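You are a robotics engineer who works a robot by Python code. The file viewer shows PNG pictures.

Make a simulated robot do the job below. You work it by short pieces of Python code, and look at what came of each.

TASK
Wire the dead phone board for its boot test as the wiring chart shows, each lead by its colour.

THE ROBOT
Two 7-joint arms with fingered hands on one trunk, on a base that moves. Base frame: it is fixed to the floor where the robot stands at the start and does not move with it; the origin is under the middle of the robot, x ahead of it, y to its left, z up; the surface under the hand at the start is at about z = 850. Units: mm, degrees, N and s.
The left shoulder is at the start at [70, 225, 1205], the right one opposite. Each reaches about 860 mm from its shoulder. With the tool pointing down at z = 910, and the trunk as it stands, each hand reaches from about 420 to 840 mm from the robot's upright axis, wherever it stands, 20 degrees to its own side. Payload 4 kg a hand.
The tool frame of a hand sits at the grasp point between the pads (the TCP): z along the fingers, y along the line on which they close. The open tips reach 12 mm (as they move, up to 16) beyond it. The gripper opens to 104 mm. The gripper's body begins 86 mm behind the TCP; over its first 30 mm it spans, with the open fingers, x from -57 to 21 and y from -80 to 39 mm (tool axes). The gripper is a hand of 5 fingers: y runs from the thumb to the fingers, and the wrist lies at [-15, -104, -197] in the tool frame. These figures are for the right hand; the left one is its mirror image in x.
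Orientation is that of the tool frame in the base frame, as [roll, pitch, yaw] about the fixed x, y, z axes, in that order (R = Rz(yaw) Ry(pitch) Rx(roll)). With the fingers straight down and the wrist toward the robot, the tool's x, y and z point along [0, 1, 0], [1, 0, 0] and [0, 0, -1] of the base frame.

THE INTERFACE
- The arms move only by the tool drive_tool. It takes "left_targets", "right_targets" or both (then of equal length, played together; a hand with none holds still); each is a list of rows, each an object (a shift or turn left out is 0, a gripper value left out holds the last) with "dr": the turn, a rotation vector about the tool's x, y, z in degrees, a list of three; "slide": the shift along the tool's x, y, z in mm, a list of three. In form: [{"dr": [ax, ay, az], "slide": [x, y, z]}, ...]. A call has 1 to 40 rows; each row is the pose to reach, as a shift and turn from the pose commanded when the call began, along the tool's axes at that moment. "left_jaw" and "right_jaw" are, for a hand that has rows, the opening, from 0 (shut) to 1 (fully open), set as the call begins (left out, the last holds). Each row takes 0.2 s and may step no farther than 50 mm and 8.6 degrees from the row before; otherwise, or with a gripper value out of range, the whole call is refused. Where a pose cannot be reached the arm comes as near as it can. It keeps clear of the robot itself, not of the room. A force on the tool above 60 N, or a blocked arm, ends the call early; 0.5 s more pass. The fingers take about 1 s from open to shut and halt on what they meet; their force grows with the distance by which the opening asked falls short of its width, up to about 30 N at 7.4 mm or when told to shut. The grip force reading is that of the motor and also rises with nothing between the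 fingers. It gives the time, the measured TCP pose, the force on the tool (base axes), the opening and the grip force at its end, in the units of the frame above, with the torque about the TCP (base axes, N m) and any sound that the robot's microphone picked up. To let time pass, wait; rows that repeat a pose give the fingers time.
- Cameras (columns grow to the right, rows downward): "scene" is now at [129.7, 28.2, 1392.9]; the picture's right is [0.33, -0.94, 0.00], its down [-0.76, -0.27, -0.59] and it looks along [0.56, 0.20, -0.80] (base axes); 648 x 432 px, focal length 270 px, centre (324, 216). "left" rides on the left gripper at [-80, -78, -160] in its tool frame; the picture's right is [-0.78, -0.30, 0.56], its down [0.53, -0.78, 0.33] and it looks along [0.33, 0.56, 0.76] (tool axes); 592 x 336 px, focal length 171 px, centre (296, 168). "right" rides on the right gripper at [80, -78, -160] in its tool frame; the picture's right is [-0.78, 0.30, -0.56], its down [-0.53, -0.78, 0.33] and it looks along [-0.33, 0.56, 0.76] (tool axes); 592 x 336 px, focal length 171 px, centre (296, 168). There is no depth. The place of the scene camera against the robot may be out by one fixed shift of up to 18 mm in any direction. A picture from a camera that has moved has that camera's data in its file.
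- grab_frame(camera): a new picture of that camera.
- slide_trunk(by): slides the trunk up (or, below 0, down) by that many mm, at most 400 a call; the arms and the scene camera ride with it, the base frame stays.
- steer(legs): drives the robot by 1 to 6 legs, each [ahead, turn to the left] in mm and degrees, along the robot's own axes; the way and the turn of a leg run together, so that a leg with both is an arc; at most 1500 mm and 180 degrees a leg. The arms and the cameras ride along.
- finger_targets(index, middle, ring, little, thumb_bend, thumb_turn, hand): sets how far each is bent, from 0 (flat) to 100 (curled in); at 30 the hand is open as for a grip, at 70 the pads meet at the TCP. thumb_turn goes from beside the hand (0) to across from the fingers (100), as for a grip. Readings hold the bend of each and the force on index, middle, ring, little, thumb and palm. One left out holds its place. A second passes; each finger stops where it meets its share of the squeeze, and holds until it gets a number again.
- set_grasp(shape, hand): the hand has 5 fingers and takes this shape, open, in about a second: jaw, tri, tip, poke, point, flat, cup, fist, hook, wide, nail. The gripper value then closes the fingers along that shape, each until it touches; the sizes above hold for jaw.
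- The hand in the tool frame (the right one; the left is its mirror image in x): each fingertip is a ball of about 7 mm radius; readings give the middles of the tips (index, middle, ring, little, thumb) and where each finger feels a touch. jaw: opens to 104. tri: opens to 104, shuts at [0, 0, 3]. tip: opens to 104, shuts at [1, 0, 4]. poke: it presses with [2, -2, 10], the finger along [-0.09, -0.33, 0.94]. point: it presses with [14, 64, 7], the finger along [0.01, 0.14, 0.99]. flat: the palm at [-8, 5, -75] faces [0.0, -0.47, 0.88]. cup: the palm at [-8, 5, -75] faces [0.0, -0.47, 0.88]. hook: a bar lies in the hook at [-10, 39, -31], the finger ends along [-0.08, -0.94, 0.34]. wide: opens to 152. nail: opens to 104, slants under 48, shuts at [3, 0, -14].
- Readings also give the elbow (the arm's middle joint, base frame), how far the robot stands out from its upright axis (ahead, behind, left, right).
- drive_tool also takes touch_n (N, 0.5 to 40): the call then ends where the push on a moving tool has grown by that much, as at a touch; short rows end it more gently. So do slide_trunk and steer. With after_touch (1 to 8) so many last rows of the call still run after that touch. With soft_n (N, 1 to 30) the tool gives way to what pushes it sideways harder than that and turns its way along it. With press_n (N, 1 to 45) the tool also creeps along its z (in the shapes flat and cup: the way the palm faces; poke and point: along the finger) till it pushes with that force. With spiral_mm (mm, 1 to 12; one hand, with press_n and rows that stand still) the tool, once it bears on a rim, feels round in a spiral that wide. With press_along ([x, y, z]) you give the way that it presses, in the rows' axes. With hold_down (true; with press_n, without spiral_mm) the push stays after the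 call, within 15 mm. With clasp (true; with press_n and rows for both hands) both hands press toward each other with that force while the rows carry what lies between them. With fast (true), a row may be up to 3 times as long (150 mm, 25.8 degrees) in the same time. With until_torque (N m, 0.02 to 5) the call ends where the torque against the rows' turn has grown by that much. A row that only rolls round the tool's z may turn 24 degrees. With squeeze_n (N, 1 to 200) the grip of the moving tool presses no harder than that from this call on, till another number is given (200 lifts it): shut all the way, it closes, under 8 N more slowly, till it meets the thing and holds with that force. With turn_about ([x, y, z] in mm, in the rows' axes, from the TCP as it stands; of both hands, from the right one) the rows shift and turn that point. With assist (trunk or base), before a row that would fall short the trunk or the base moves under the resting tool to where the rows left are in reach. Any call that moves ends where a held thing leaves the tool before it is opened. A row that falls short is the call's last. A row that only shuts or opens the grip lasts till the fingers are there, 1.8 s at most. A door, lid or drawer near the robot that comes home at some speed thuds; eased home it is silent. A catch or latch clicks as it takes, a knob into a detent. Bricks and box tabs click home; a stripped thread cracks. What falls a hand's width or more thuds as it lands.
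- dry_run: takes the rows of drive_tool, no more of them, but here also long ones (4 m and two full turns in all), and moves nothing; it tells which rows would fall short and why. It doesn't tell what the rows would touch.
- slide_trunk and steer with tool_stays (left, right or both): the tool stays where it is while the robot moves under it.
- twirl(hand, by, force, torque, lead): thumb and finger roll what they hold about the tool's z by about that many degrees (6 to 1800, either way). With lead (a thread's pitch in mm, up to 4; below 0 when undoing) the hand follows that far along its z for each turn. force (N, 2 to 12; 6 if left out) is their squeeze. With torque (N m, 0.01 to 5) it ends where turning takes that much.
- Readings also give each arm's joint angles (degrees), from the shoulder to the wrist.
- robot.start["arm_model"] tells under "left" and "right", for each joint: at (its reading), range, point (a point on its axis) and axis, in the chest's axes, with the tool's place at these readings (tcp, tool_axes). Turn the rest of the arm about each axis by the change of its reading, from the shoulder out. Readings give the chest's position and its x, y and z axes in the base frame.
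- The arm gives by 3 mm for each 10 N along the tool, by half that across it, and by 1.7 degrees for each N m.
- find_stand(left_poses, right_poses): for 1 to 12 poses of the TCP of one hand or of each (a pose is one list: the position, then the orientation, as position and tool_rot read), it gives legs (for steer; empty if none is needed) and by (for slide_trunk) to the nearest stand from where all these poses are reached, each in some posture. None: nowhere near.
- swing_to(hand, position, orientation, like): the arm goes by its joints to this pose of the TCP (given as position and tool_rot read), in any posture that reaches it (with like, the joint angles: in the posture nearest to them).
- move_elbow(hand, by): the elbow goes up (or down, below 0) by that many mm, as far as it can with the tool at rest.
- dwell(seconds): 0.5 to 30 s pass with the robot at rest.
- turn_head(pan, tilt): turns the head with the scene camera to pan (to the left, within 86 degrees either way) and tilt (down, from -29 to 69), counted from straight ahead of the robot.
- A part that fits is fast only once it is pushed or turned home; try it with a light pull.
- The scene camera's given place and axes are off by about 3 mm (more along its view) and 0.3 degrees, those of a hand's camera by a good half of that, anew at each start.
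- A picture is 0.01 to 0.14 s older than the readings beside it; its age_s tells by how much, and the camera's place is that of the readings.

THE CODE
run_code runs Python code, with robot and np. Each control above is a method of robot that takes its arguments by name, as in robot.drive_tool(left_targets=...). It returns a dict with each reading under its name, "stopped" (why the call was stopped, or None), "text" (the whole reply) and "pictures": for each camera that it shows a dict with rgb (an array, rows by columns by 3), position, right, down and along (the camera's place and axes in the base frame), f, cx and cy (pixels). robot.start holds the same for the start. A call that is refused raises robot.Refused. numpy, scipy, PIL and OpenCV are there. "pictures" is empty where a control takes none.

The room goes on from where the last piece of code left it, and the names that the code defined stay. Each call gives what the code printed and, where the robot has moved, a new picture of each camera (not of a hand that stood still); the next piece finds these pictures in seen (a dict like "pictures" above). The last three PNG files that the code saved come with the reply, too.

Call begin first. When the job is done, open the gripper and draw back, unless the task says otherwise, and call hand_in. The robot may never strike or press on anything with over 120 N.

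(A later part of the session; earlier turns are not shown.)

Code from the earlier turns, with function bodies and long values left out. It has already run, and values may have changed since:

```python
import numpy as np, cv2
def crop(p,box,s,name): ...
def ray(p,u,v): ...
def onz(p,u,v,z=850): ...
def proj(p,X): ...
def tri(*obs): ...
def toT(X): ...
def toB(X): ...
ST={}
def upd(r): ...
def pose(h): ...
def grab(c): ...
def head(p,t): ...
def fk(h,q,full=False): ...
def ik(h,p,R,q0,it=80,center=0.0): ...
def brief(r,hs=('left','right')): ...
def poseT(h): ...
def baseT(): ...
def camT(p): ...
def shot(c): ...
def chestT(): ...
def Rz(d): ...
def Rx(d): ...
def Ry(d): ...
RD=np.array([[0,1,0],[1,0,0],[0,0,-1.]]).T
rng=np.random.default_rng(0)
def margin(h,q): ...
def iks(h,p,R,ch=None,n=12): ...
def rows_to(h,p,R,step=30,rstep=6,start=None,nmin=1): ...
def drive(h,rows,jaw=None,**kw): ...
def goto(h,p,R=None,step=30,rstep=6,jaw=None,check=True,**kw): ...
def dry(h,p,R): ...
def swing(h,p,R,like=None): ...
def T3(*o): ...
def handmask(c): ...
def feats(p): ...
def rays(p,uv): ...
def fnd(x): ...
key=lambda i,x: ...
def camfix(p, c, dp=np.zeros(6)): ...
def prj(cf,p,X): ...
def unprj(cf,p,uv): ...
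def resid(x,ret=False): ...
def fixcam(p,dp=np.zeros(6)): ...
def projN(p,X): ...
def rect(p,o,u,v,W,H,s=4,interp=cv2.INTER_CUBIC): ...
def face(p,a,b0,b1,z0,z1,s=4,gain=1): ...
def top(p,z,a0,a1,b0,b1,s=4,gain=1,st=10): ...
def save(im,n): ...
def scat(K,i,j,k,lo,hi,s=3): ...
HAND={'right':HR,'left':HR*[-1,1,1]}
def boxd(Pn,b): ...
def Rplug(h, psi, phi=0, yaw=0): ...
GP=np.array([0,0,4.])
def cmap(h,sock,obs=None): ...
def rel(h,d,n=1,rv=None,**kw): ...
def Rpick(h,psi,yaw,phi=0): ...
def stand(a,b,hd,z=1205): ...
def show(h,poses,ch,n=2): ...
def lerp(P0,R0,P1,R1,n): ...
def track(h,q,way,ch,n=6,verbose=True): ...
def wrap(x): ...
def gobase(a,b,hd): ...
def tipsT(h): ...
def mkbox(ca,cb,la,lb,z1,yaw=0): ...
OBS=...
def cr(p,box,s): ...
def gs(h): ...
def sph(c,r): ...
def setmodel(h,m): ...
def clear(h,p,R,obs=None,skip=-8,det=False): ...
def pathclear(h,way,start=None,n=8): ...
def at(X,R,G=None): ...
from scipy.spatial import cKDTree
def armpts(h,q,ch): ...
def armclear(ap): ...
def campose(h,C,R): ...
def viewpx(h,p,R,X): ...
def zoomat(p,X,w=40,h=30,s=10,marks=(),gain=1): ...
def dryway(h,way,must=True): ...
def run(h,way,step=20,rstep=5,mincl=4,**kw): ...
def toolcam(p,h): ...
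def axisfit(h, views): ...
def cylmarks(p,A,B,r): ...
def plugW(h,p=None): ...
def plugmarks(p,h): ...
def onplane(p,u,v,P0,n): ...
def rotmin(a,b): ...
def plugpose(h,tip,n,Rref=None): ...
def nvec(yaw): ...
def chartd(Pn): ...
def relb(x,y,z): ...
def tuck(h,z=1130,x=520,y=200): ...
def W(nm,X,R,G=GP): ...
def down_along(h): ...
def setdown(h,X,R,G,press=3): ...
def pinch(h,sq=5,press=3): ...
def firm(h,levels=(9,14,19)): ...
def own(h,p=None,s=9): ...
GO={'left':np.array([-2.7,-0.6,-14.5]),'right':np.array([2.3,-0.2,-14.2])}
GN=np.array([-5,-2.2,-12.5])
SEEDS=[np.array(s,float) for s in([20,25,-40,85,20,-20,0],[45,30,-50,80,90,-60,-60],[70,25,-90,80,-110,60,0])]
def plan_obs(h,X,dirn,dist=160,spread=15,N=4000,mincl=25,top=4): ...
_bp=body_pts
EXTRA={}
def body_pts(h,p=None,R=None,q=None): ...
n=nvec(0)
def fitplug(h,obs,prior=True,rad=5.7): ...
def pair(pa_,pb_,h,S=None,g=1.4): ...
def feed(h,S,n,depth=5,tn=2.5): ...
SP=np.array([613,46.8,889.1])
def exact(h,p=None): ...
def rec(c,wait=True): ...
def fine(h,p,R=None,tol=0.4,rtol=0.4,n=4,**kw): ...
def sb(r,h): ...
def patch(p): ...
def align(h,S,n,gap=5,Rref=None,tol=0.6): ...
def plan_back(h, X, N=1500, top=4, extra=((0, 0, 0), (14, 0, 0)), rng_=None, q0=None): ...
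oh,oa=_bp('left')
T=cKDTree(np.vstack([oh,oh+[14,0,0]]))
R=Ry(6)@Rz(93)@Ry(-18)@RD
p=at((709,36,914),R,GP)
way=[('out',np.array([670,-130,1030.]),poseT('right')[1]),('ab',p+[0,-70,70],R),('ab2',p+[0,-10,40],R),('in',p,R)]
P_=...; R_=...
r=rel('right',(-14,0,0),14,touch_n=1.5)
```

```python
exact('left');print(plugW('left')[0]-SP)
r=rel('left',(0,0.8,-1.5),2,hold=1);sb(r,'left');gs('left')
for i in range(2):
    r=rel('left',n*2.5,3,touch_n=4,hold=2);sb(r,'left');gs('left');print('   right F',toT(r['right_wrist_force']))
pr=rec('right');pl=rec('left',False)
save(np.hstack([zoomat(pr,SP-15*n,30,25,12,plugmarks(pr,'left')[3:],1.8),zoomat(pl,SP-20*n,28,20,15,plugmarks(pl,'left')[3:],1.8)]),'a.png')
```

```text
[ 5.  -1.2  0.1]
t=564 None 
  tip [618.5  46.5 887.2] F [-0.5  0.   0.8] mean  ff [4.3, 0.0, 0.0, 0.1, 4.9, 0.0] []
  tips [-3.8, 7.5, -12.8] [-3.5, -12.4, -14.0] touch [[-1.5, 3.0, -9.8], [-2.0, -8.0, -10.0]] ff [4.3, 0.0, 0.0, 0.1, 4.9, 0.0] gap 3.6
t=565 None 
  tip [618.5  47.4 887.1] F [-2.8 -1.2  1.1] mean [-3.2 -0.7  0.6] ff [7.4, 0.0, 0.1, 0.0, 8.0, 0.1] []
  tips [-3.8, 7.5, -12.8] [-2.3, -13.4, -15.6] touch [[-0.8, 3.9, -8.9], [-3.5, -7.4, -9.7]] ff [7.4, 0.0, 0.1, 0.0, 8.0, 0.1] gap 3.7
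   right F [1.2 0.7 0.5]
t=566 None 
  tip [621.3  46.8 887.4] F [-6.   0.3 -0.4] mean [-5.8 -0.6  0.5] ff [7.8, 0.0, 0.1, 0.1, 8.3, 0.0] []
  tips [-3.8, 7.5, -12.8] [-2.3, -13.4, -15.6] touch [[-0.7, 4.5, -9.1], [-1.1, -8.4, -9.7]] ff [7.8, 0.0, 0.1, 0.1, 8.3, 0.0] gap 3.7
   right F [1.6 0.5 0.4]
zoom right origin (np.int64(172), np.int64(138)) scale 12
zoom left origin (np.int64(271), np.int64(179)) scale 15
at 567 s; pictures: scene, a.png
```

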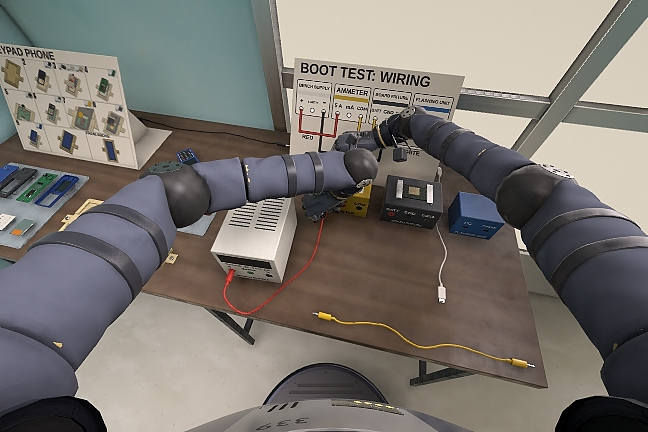

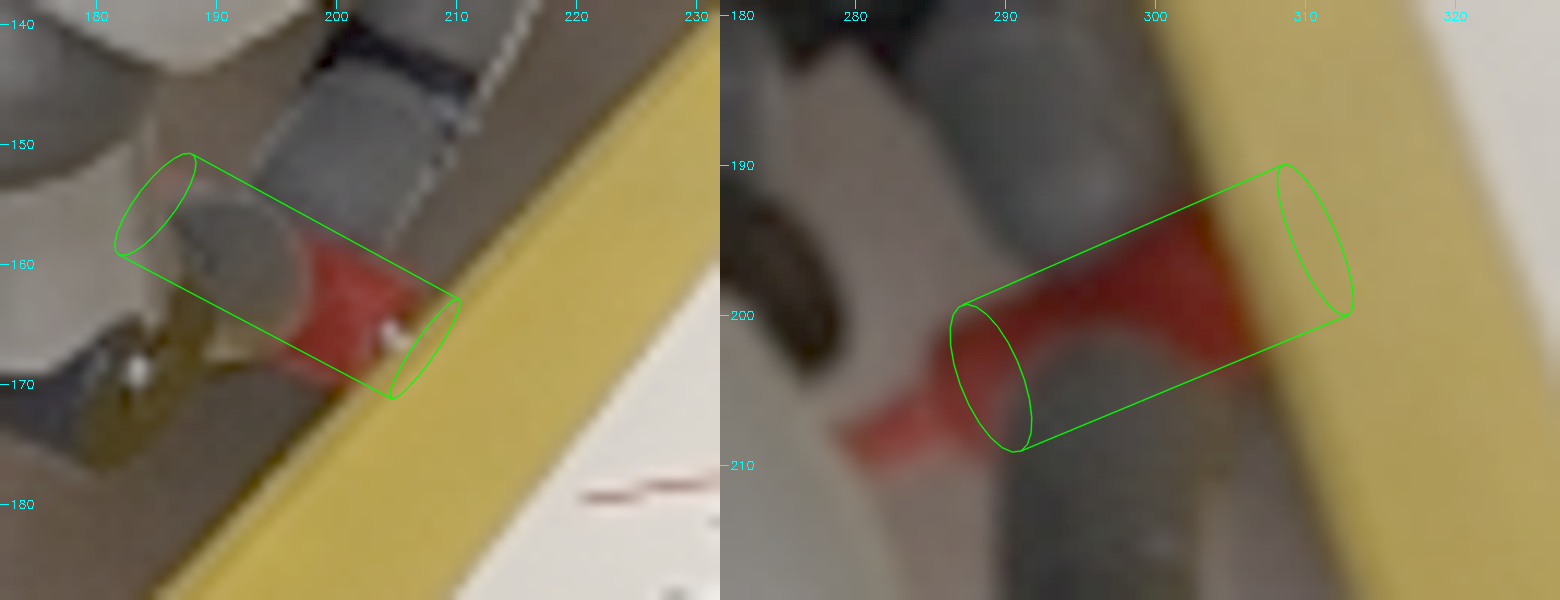

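```python
for i in range(2):
    r=rel('left',n*2.0,2,touch_n=4,hold=2);sb(r,'left');gs('left');print('   right F',toT(r['right_wrist_force']))
r=rel('left',-n*2,2,hold=1)
r=drive('left',[{}]*4,jaw=0.2);gs('left')
pr=rec('right');pl=rec('left',False)
def seatmarks(p,S,n,depth,rad=5.7,L=26): return cylmarks(p,S-(15.5-depth)*n,S-(15.5-depth+L)*n,rad)
save(np.hstack([zoomat(pr,SP-15*n,30,25,12,seatmarks(pr,SP,n,7),1.8),zoomat(pl,SP-20*n,28,20,15,seatmarks(pl,SP,n,7),1.8)]),'a.png')
```

```text
t=568 None 
  tip [623.7  47.9 888.4] F [-4.3 -0.6  0.4] mean [-5.7 -0.4  0.6] ff [7.9, 0.0, 0.1, 0.0, 9.1, 0.0] []
  tips [-3.8, 7.5, -12.8] [-2.3, -13.4, -15.6] touch [[-0.7, 3.4, -7.6], [-2.7, -8.0, -10.0]] ff [7.9, 0.0, 0.1, 0.0, 9.1, 0.0] gap 3.7
   right F [ 1.3  0.3 -0.3]
t=569 None 
  tip [623.6  48.3 887.2] F [-4.9 -2.3  0.6] mean [-5.2 -2.   1.1] ff [6.7, 0.0, 0.1, 0.0, 9.1, 0.0] []
  tips [-3.8, 7.5, -12.8] [-1.4, -13.3, -15.0] touch [[-0.9, 3.3, -9.2], [-3.7, -8.3, -9.1]] ff [6.7, 0.0, 0.1, 0.0, 9.1, 0.0] gap 3.7
   right F [1.5 0.3 0.3]
  tips [-1.8, 18.0, -13.1] [-3.4, -18.9, -14.9] touch [[-2.1, 3.0, -8.7], [-3.5, -8.0, -9.8]] ff [0.0, 0.0, 0.0, 0.0, 0.0, 0.1] gap 21.5
zoom right origin (np.int64(171), np.int64(137)) scale 12
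zoom left origin (np.int64(270), np.int64(182)) scale 15
at 572 s; pictures: scene, left, a.png
```

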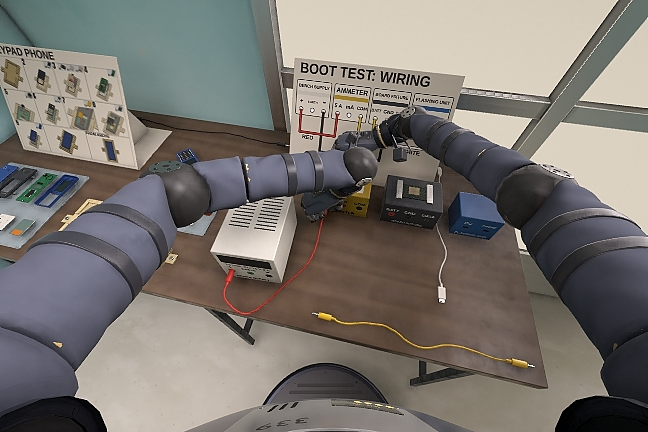

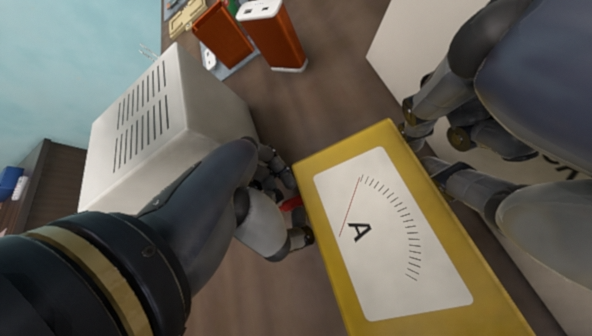

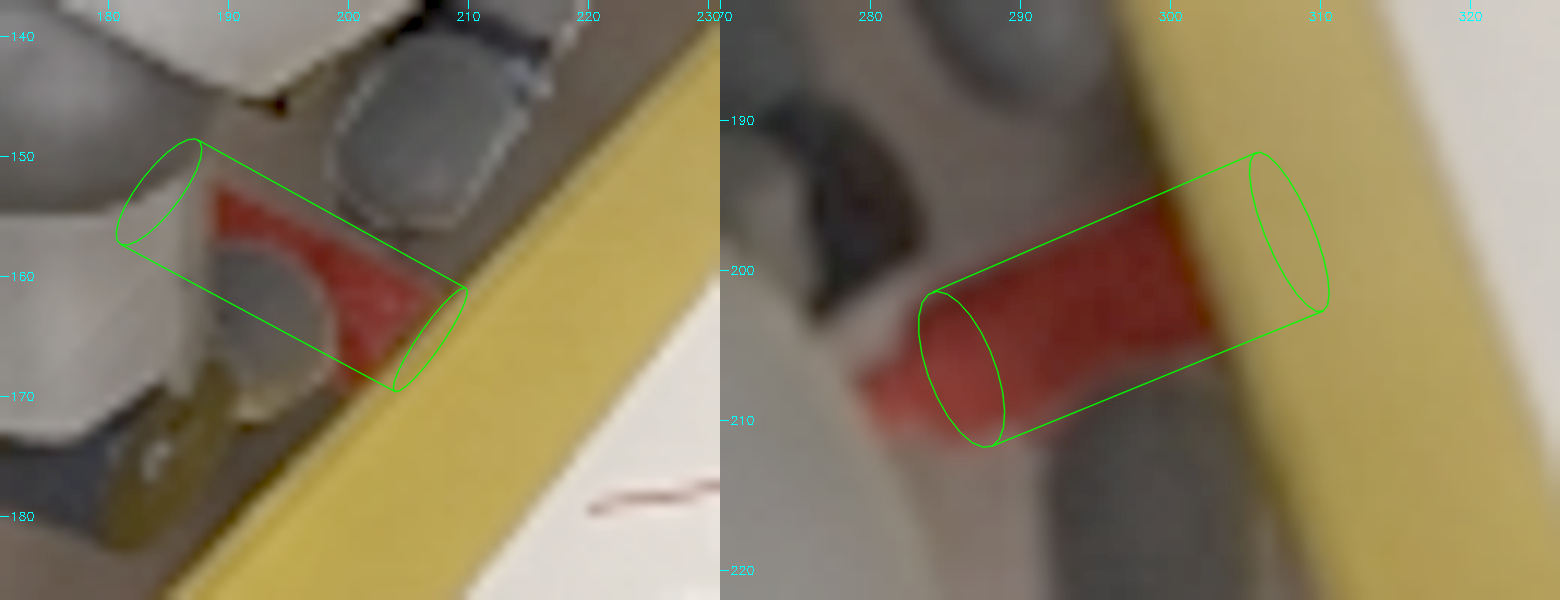

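```python
def gs(h):
    ff=ST[h+'_finger forces'];print('  tips',ST[h+'_fingertips'][0],ST[h+'_fingertips'][4],'touch',[t for t in (ST.get(h+'_touch') or []) if t] if max(ff)>0.4 else '-','ff',ff,'gap',ST[h+'_finger_gap'])
GR={'left':np.array([-3.0,-1.5,-15.2]),'right':np.array([3.0,-1.5,-15.2])}
Rr=Rplug('left',74,-8);pg=at((585,46.8,888),Rr,GR['left'])
print(clear('left',pg,Rr,det=True),clear('left',pg+11*n,Rr,det=True))
exact('left');goto('left',pg,Rr,step=3,rstep=2);print(fine('left',pg,Rr,tol=0.7,rtol=0.8,n=3))
r=drive('left',[{}]*5,jaw=0,squeeze_n=6);gs('left');print(toT(r['left_wrist_force']))
firm('left',(12,17,21));print(toT(ST['left_wrist_force']))
pr=rec('right');pl=rec('left',False)
save(np.hstack([zoomat(pr,SP-15*n,30,25,12,seatmarks(pr,SP,n,7),1.8),zoomat(pl,SP-20*n,28,20,15,seatmarks(pl,SP,n,7),1.8)]),'a.png')
```

```text
{'sup': 14.5, 'amm': 17.8} {'sup': 17.0, 'amm': 6.8}
[ 0.3  0.5 -0.2]
  tips [-3.9, 9.3, -14.1] [-2.5, -12.3, -15.0] touch [[-4.3, 4.4, -14.5], [-4.0, -6.7, -13.6]] ff [5.2, 0.1, 0.0, 0.0, 5.0, 0.0] gap 7.1
[-1.   1.  -0.3]
sq 12 None 12.0
  tips [-3.7, 7.8, -13.7] [-2.5, -12.3, -15.0] touch [[-3.3, 3.7, -12.5], [-3.0, -8.0, -14.1]] ff [10.9, 0.1, 0.0, 0.0, 10.6, 0.0] gap 5.3
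sq 17 None 16.5
  tips [-3.7, 7.8, -13.7] [-3.4, -11.7, -14.6] touch [[-4.3, 4.2, -12.8], [-2.2, -7.2, -13.9]] ff [15.4, 0.0, 0.1, 0.0, 14.5, 0.0] gap 4.4
sq 21 None 21.3
  tips [-3.7, 7.8, -13.7] [-3.3, -12.1, -16.2] touch [[-4.2, 3.8, -13.0], [-3.4, -6.6, -14.1]] ff [18.0, 0.0, 0.0, 0.0, 16.8, 0.0] gap 4.3
[-0.7  1.2 -0.3]
zoom right origin (np.int64(171), np.int64(137)) scale 12
zoom left origin (np.int64(275), np.int64(176)) scale 15
at 580 s; pictures: scene, left, a.png
```

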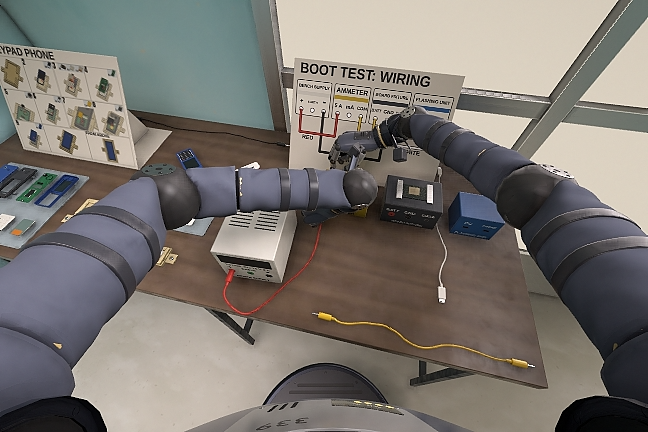

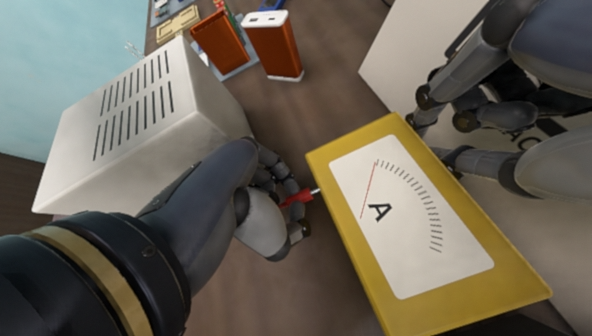

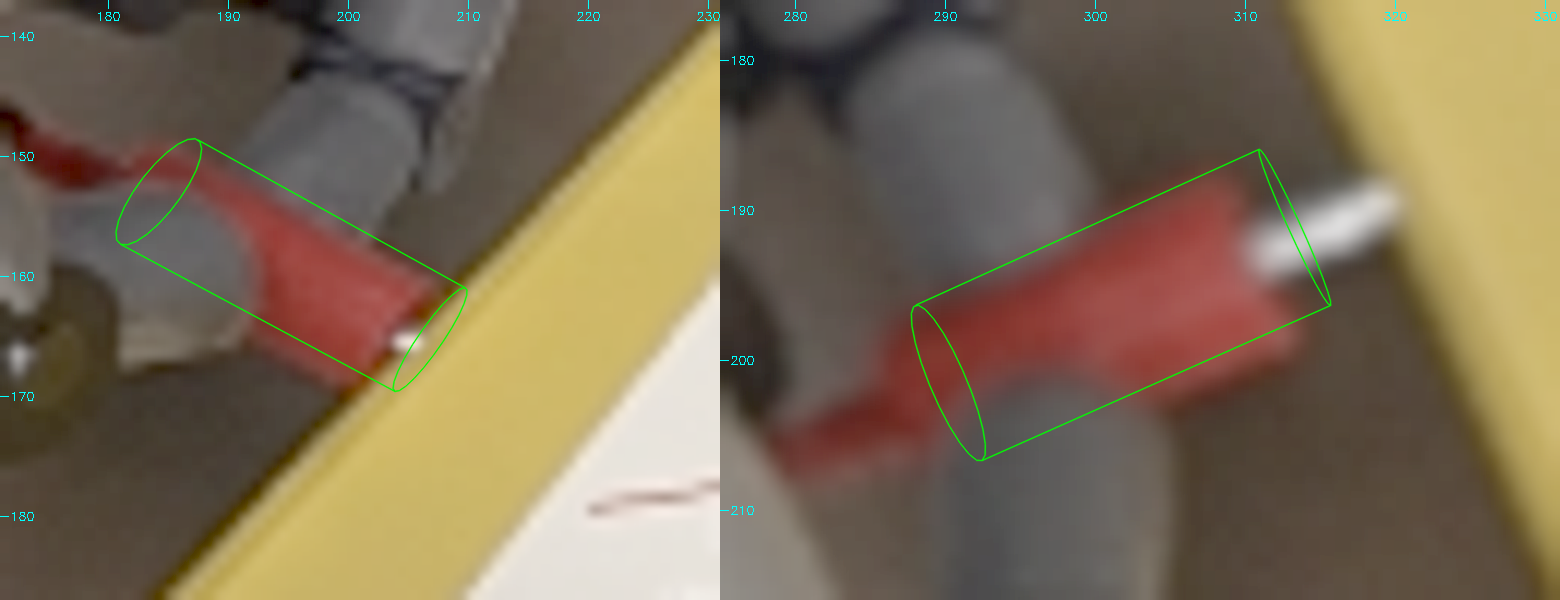

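```python
def pushhome(h,n,steps=9,st=2.5,fmax=19):
    o='right' if h=='left' else 'left';t0=exact(h)[0];o0=exact(o)[0]
    for i in range(steps):
        F=toT(ST[h+'_wrist_force']);lat=F-(F@n)*n
        r=rel(h,n*st+np.clip(lat*0.12,-0.5,0.5)*(np.linalg.norm(lat)>2),3,touch_n=12,hold=2)
        F=toT(r.get(h+'_mean force',r[h+'_wrist_force']));Fo=toT(r[o+'_wrist_force'])
        print(i,'went %.1f'%((exact(h)[0]-t0)@n),'F',F,'other F',Fo,'gave %.1f'%((exact(o)[0]-o0)@n),'ff',r[h+'_finger forces'],r['stopped'] or '',[l for l in r['text'].split('\n') if 'sound' in l or 'click' in l] or '')
        if r['stopped'] or -F@n>fmax:break
pushhome('left',n,7)
pr=rec('right');pl=rec('left',False);gs('left')
save(np.hstack([zoomat(pr,SP-15*n,30,25,12,[],1.8),zoomat(pl,SP-20*n,28,20,15,[],1.8)]),'a.png')
```

```text
0 went 2.8 F [-3.4  1.5  0. ] other F [0.7 1.2 0.4] gave -0.3 ff [18.2, 0.0, 0.1, 0.1, 16.7, 0.1]  
1 went 4.5 F [-3.6  0.7  0.2] other F [1.5 0.4 0.4] gave -0.3 ff [17.9, 0.0, 0.0, 0.0, 17.2, 0.0]  
2 went 6.3 F [-5.1  1.   2.2] other F [ 2.1  0.2 -0.1] gave -0.6 ff [19.0, 0.0, 0.1, 0.1, 18.7, 0.1]  
3 went 6.9 F [-10.7   0.6   1.2] other F [ 2.1  0.3 -0.1] gave -0.9 ff [19.1, 0.0, 0.1, 0.1, 18.9, 0.0]  
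4 went 9.6 F [-11.3   0.8   0.8] other F [ 2.6 -0.8  0.9] gave -1.1 ff [19.4, 0.1, 0.0, 0.0, 18.9, 0.1]  
5 went 11.8 F [-10.7  -0.3   1.2] other F [ 2.1 -0.3 -0.7] gave -1.0 ff [18.8, 0.1, 0.0, 0.1, 19.6, 0.0]  
6 went 13.3 F [-11.9   0.8   1.6] other F [1.1 1.1 0.2] gave -1.2 ff [19.4, 0.1, 0.0, 0.0, 19.4, 0.0]  
  tips [-3.7, 7.8, -13.7] [-2.7, -11.8, -15.9] touch [[-4.0, 4.5, -14.0], [-2.6, -8.0, -14.7]] ff [19.4, 0.0, 0.0, 0.0, 19.4, 0.0] gap 5.2
zoom right origin (np.int64(172), np.int64(139)) scale 12
zoom left origin (np.int64(263), np.int64(181)) scale 15
at 591 s; pictures: scene, left, a.png
```

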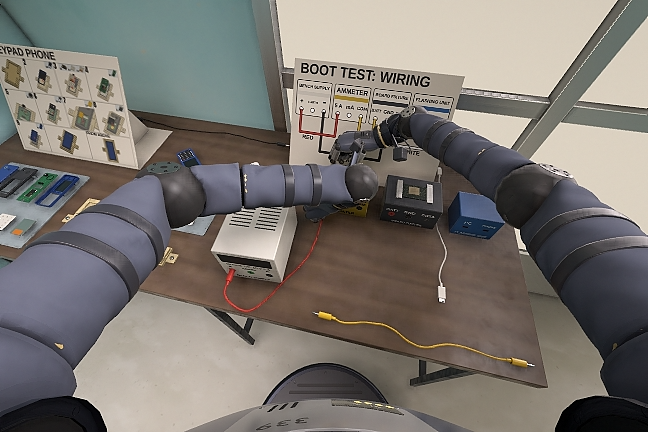

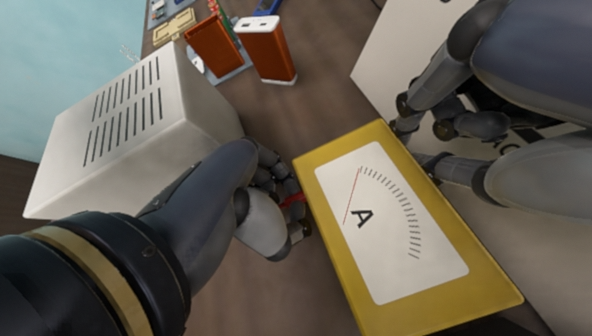

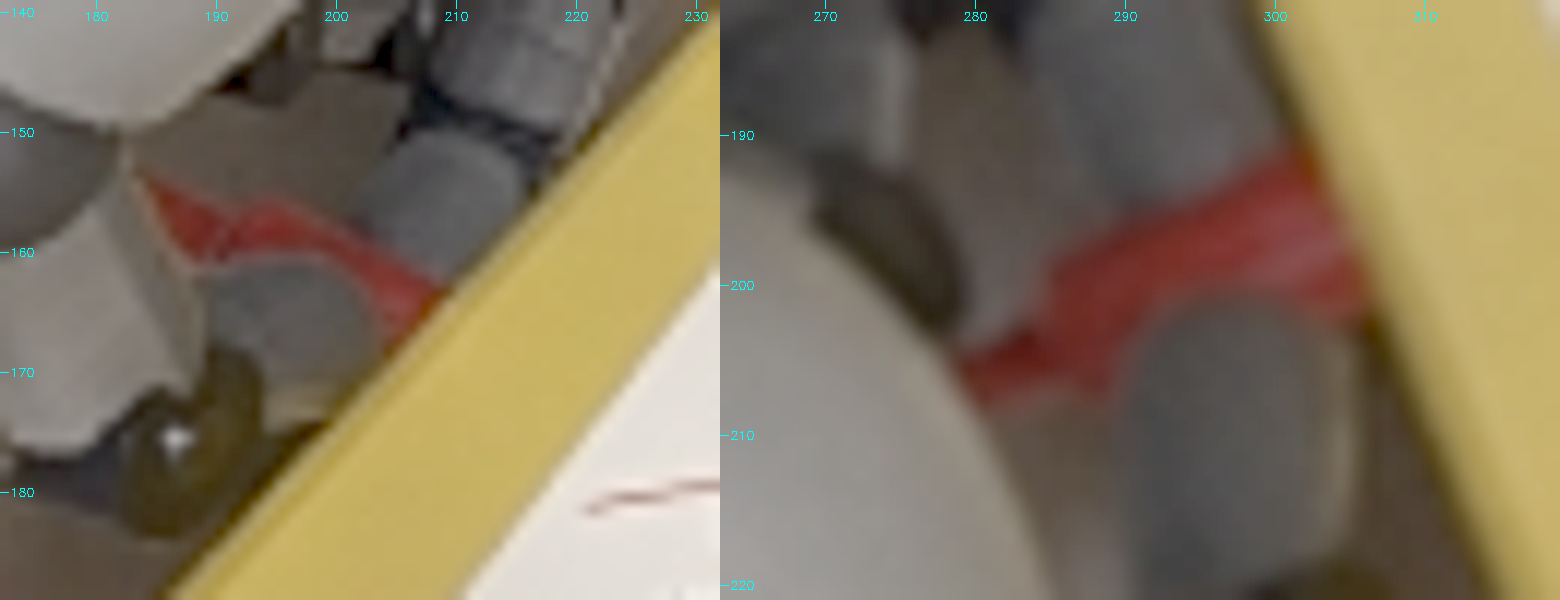

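```python
pushhome('left',n,5,2.0,fmax=16.5)
pr=rec('right');pl=rec('left',False);gs('left')
save(np.hstack([zoomat(pr,SP-15*n,30,25,12,seatmarks(pr,SP,n,15.5),1.8),zoomat(pl,SP-20*n,28,20,15,seatmarks(pl,SP,n,15.5),1.8)]),'a.png')
```

```text
0 went 0.5 F [-16.4   1.9   0.6] other F [ 2.3 -0.8  0.6] gave -1.1 ff [20.5, 0.0, 0.1, 0.1, 18.6, 0.0]  
1 went 4.0 F [-15.8  -0.1   1.7] other F [ 3.5 -0.   0.6] gave -1.1 ff [20.7, 0.1, 0.1, 0.0, 21.0, 0.0]  
2 went 4.9 F [-17.7   0.1   3. ] other F [ 3.2 -0.2  0.7] gave -1.2 ff [21.7, 0.0, 0.1, 0.0, 21.9, 0.0]  
  tips [-3.7, 7.8, -13.7] [-0.2, -11.5, -15.7] touch [[-4.0, 4.1, -12.7], [0.9, -6.9, -15.0]] ff [21.7, 0.0, 0.1, 0.1, 21.4, 0.1] gap 5.9
zoom right origin (np.int64(173), np.int64(140)) scale 12
zoom left origin (np.int64(260), np.int64(183)) scale 15
at 595 s; pictures: scene, right, left, a.png
```

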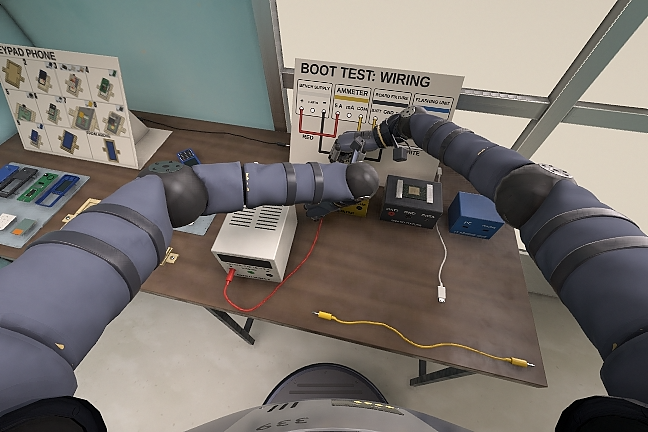

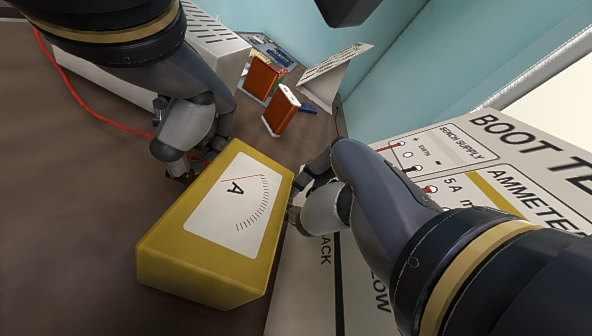

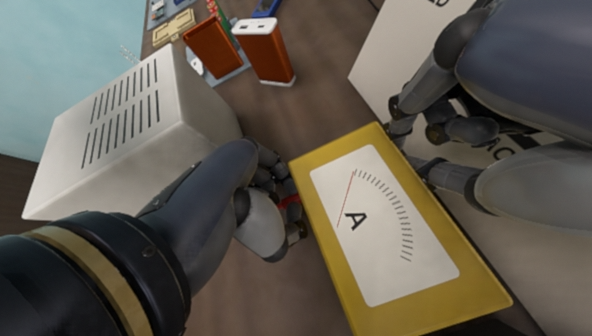

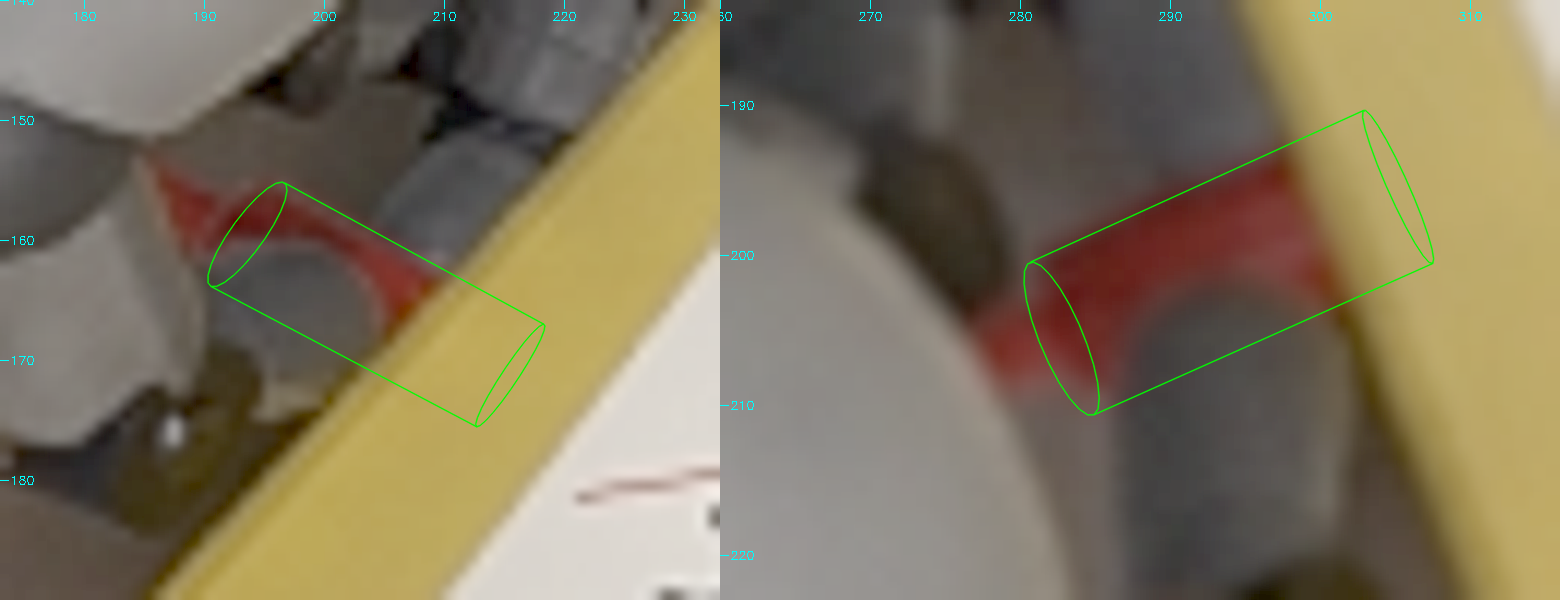

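```python
def release(h,n,jaw=0.2,back=20,up=45):
    for i in range(5):
        F=-toT(ST[h+'_wrist_force'])@n
        if F<3:break
        rel(h,-n*min(5,F*0.3),2,hold=2)
    drive(h,[{}]*4,jaw=jaw);R0=exact(h)[1]
    r=rel(h,-R0[:,2]*20,4,touch_n=4)
    if r['stopped']:print('release',r['stopped']);return
    r=rel(h,-R0[:,2]*(up-20)-n*back,4);print('released',poseT(h)[0],toT(r[h+'_wrist_force']))
release('left',n)
rel('right',(8,0,0),2);p,R=poseT('right')
run('right',[('a',p+[0,-10,40],R),('b',p+[-10,-90,90],R)],mincl=2)
p,R=poseT('left');run('left',[('a',p+[-50,0,40],R)])
pl=rec('left')
save(zoomat(pl,SP-12*n,35,25,16,seatmarks(pl,SP,n,15.5),1.6),'a.png')
```

```text
released [565.9  53.8 916.9] [ 0.6 -0.  -0.2]
goto right stop None err [ 4.6 -2.6  2.6] 0.1
goto right stop None err [-0.6  3.7 -1.5] 0.1
goto left stop None err [ 2.8 -2.8  0.6] 0.3
zoom left origin (np.int64(331), np.int64(165)) scale 16
at 607 s; pictures: scene, right, left, a.png
```

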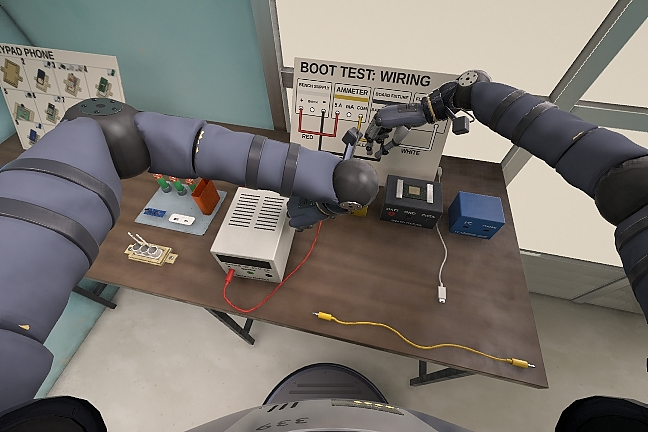

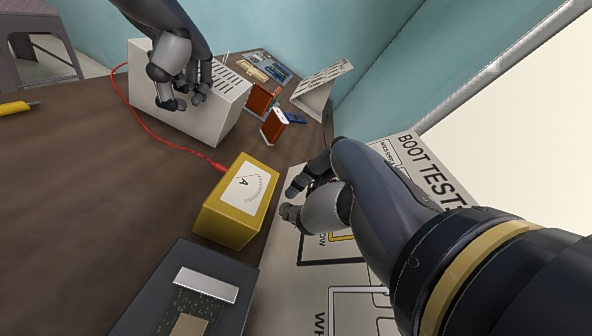

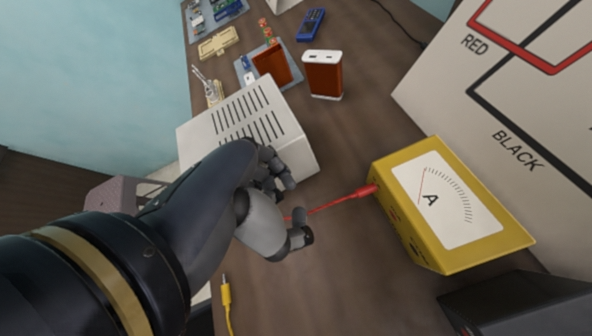

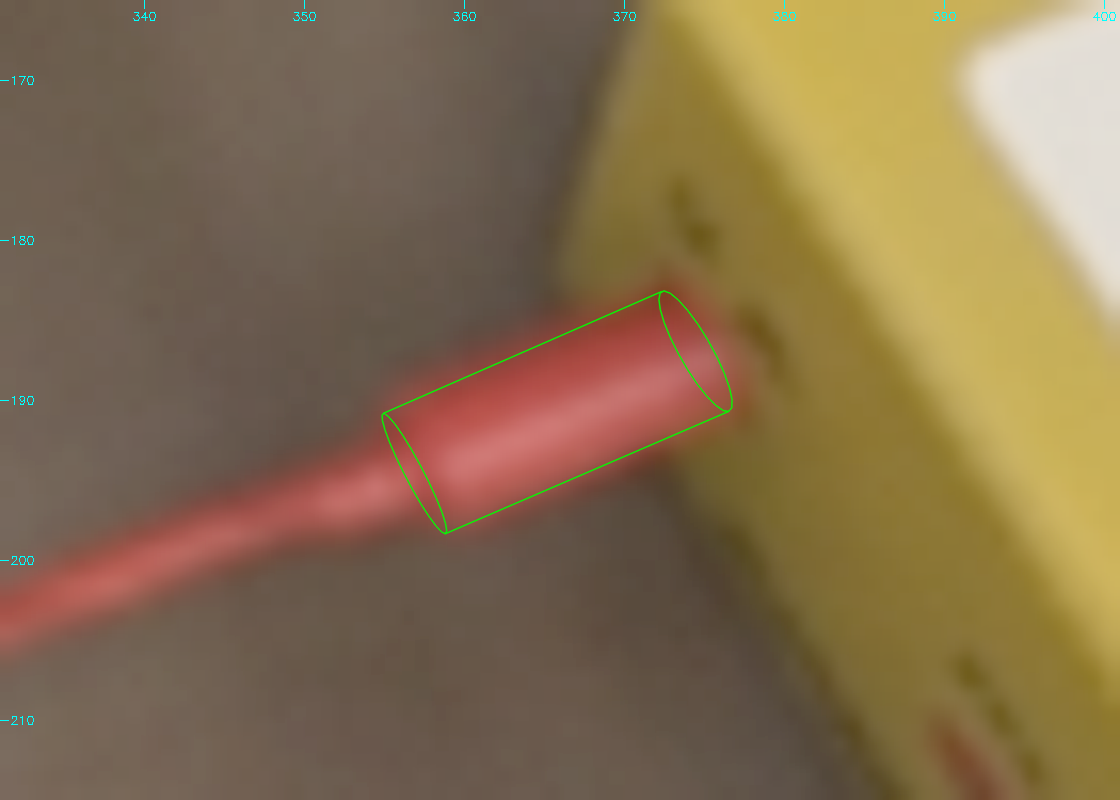

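```python
p,R=poseT('left');run('left',[('a',np.array([480,80,1060.]),R),('b',np.array([480,230,1130.]),Rplug('left',70,-30,-20))],step=30)
run('right',[('a',np.array([620,-250,1080.]),Rz(45)@Ry(-35)@RD)],step=30)
EXTRA.clear()
OBS['redplug']=mkbox(590,46.8,46,12,895)
print('phone');O1=plan_obs('right',(613,-350,889),(-0.95,0.1,0.25),75,mincl=15,N=3000,spread=12)
print('data');O2=plan_obs('right',(613,-207,889),(-0.95,0.1,0.25),75,mincl=15,N=3000,spread=12)
print('plugA');O3=plan_obs('right',(420,-251,854),(-0.9,0.,0.4),85,mincl=15,N=3000,spread=12)
```

```text
goto right stop None err [ 0.2 -2.8  1.4] 0.5
phone
[ 730. -420.  894.] [132.  22.  96.] cl 15 597 48 D 67 [-95.   3.  32.] [ 26.  68. -68.  87. -67. -45. 124.] [ 310. -556. 1150.] [220. 173.]
[ 714. -414.  981.] [104.  39.  79.] cl 24 601 47 D 65 [-97.  12.  22.] [ 26.  69. -71.  92. -78. -68. 108.] [ 308. -558. 1152.] [141. 200.]
[ 715. -443.  893.] [134.  26.  87.] cl 23 588 55 D 66 [-94.  14.  31.] [ 25.  69. -68.  92. -52. -52. 108.] [ 307. -559. 1153.] [217. 158.]
[ 699. -464.  902.] [147.  49.  90.] cl 23 589 74 D 68 [-96.  12.  24.] [ 27.  70. -66.  98. -32. -58.  70.] [ 309. -560. 1158.] [242. 103.]
607 [0, 0, 0, 0]
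data
[ 707. -294.  980.] [106.  42.  72.] cl 23 477 54 D 64 [-96.   6.  26.] [ 26.  53. -67. 100. -67. -73.  76.] [ 333. -503. 1085.] [122. 153.]
[ 710. -273.  984.] [98. 29. 80.] cl 17 481 25 D 64 [-98.  11.  18.] [ 26.  52. -67.  93. -83. -72. 101.] [ 331. -499. 1079.] [138. 224.]
[ 713. -292.  970.] [128.  72.  80.] cl 18 425 74 D 64 [-95.   9.  30.] [ 39.  51. -76. 103. -40. -79.  36.] [ 374. -483. 1102.] [190.  92.]
[ 701. -304.  977.] [109.  42.  70.] cl 24 470 62 D 67 [-94.   9.  33.] [ 26.  53. -66. 102. -62. -76.  72.] [ 332. -502. 1084.] [108. 144.]
249 [0, 0, 0, 0]
plugA
[ 551. -249.  891.] [133.  34. 119.] cl 19 478 47 D 74 [-86.   3.  51.] [ 15.  70. -78. 116. -78. -56.  97.] [ 283. -565. 1145.] [190. 247.]
[ 544. -204.  907.] [156.  64. 149.] cl 18 423 81 D 73 [-88.   3.  47.] [ 21.  67. -80. 123. -64. -47.  49.] [ 297. -556. 1137.] [157. 230.]
[ 535. -222.  901.] [133.  40. 127.] cl 19 453 55 D 87 [-90.   3.  44.] [ 16.  70. -79. 118. -83. -51.  93.] [ 284. -566. 1148.] [199. 263.]
[ 537. -195.  930.] [146.  70. 144.] cl 17 411 80 D 73 [-88.  -2.  47.] [ 19.  68. -80. 124. -75. -48.  52.] [ 293. -559. 1141.] [117. 225.]
459 [0, 0, 0, 0]
at 613 s; pictures: scene, right, left
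```

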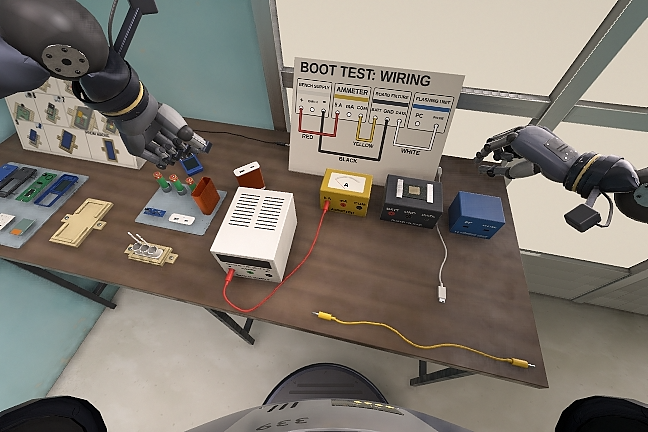

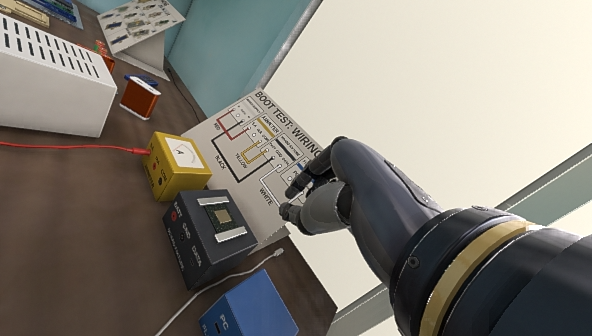

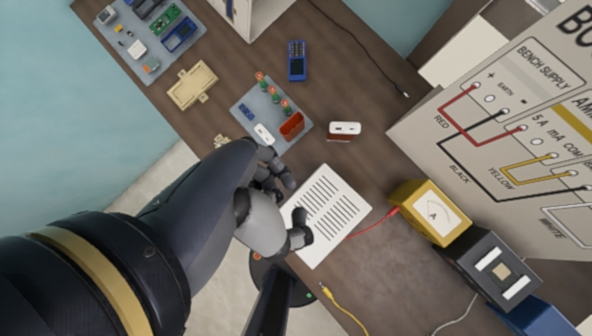

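```python
po,Ro=O2[3]
run('right',[('a',po+[-20,0,70],Ro),('o',po,Ro)],step=20,mincl=10);vD=rec('right')
p2=po+[0,-135,0]
run('right',[('o',p2,Ro)],step=20,mincl=10);vP=rec('right')
po,Ro2=O3[3]
run('right',[('a',p2+[-30,0,70],Ro),('b',po+[0,0,70],Ro2),('o',po,Ro2)],step=20,mincl=10);vA=rec('right')
def facez(p,S,w=16,h=10,s=26,gain=2):
    im=rect(p,(S[0],S[1]+w,S[2]+h),(0,-1,0),(0,0,-1),2*w,2*h,s);im=(255*(im/255.)**(1/gain)).astype(np.uint8)
    for k in range(-w,w+1,2):cv2.line(im,(int((k+w)*s),0),(int((k+w)*s),20 if k==0 else 8),(0,255,255))
    for k in range(-h,h+1,2):cv2.line(im,(0,int((k+h)*s)),(20 if k==0 else 8,int((k+h)*s)),(0,255,255))
    return im
save(np.hstack([facez(vD,(613,-207.5,889)),facez(vP,(613,-350.2,889))]),'a.png')
save(zoomat(vA,(430,-251,854),45,45,11,[],1.0),'b.png')
save(facez(vA,(420,-251,854),20,14,24,1),'c.png')
```

```text
goto right stop None err [ 1.7  2.1 -2.1] 0.5
goto right stop None err [-3.   0.1 -3.5] 0.3
zoom right origin (np.int64(91), np.int64(186)) scale 11
at 629 s; pictures: scene, right, a.png, b.png, c.png
```

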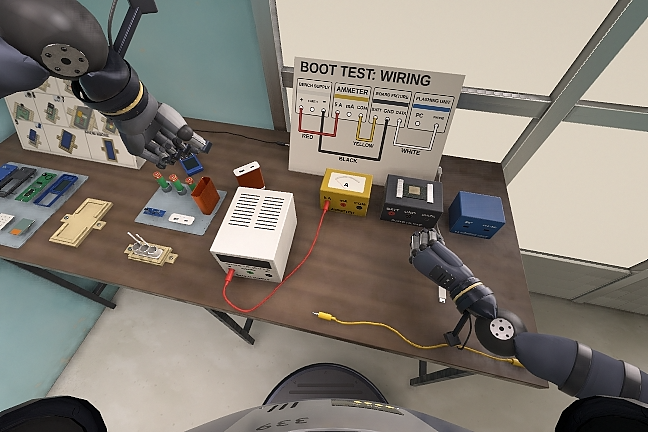

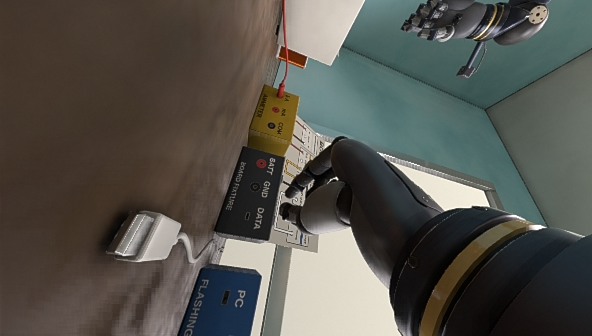

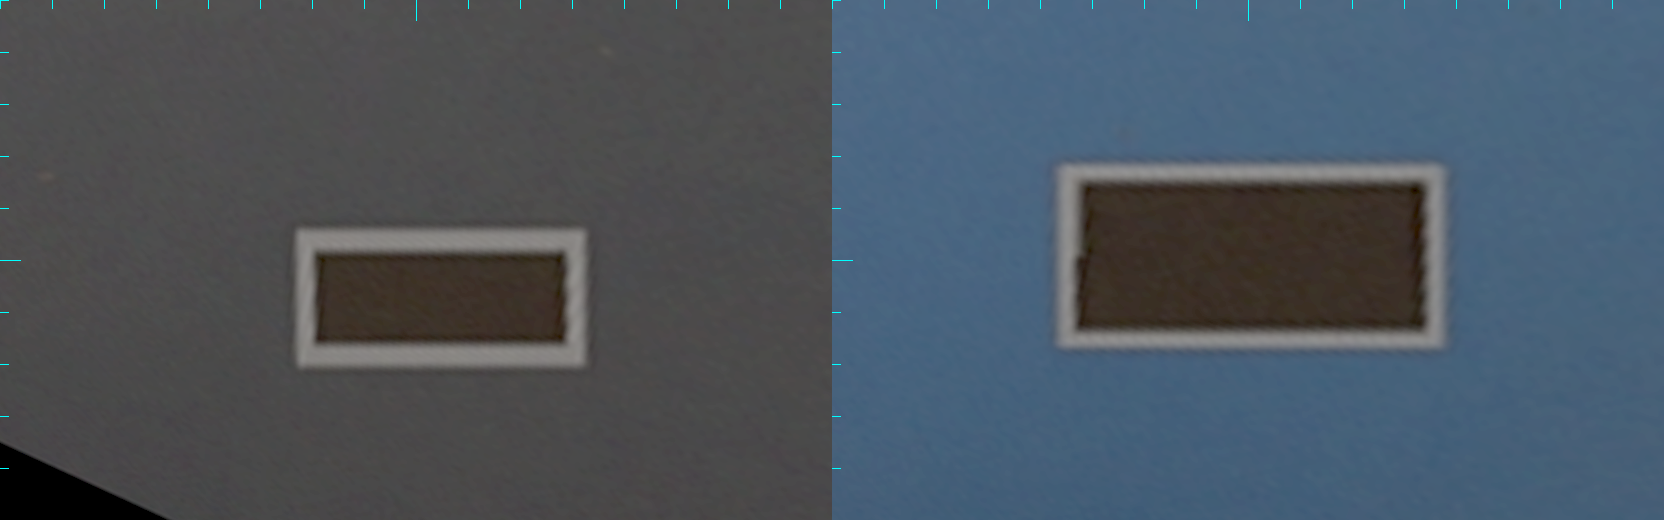

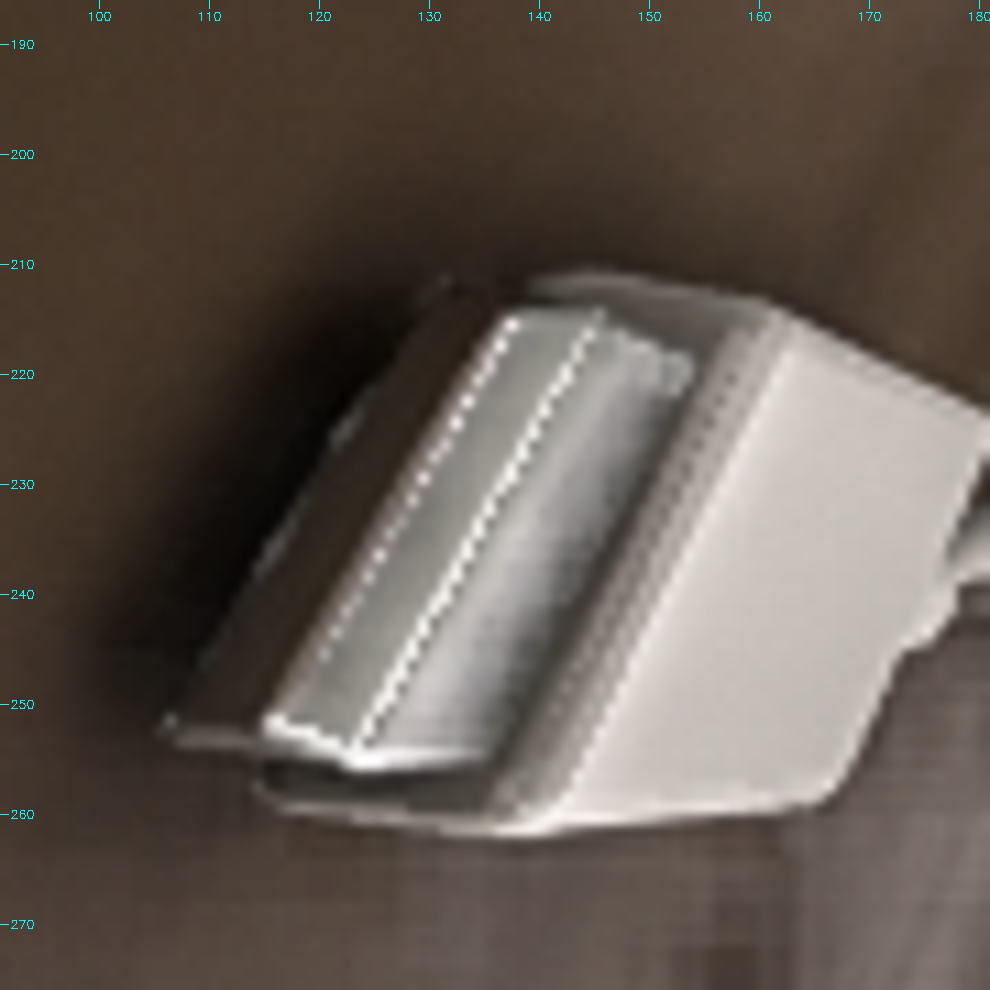

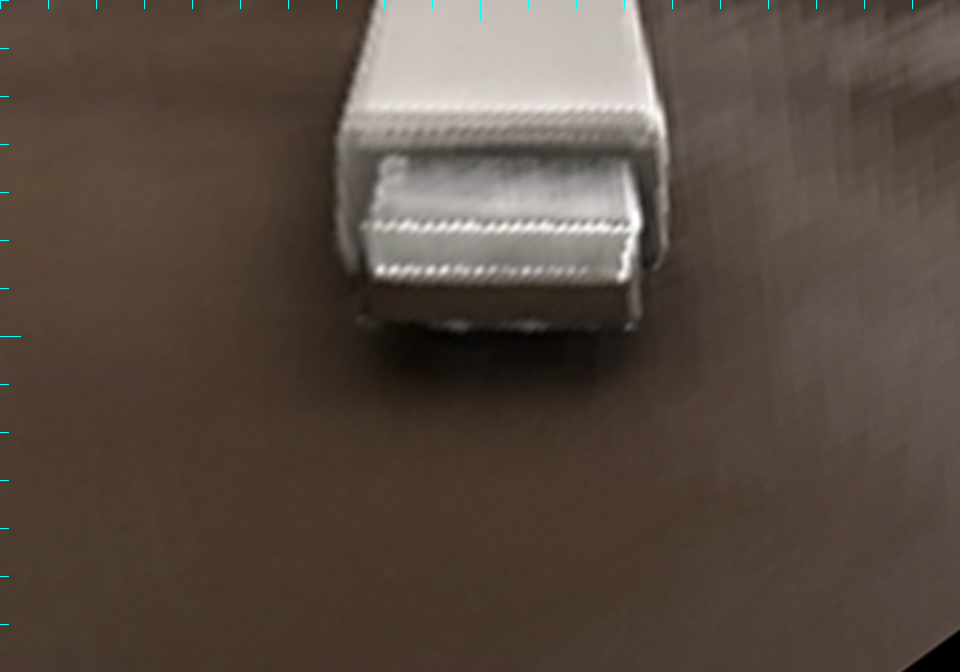

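```python
p,R=poseT('right');run('right',[('a',p+[-20,-20,90],R)])
Rk=Rpick('right',84,180)
run('right',[('b',np.array([490,-270,1000.]),Rk)],step=25,rstep=6)
vT=rec('right');brief(ST,['right'])
save(top(vT,858,400,640,-200,-310,5),'a.png')
GN=GO['right']
for s in[(60,-75,12.8,1271),(-100,-100,0,1300),(-50,-100,0,1350),(0,-150,-10,1350)]:
    ch=stand(*s);way=[W('pick',(443,-251,856),Rk,GN),W('y-135',(400,-300,900),Rplug('right',84,0,-135),GN),W('y-90',(420,-340,900),Rplug('right',84,0,-90),GN),W('y-45',(470,-360,900),Rplug('right',84,0,-45),GN),W('pre',(590,-350,889),Rplug('right',84,0,0),GN)]
    for q in iks('right',way[0][1],Rk,ch):
        if q[5]>0:print(s,np.round(q));track('right',q,way,ch);break
```

```text
right hand would fall short: row 1 (row 1: joint 4 at its end (1 is at the shoulder); short by 51.0 mm and 64.0 degrees; another posture of the arm reaches the last pose; with assist the robot looks for a place from which the rows are in reach)

Traceback (most recent call last):
  File "code93", line 4, in <module>
    run('right',[('b',np.array([490,-270,1000.]),Rk)],step=25,rstep=6)
    ~~~^^^^^^^^^^^^^^^^^^^^^^^^^^^^^^^^^^^^^^^^^^^^^^^^^^^^^^^^^^^^^^^
  File "code45", line 8, in run
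    dryway(h,way)
    ~~~~~~^^^^^^^
  File "code44", line 8, in dryway
    if must:raise RuntimeError('out of reach')
            ^^^^^^^^^^^^^^^^^^^^^^^^^^^^^^^^^^
RuntimeError: out of reach
at 630 s; pictures: scene, right
```

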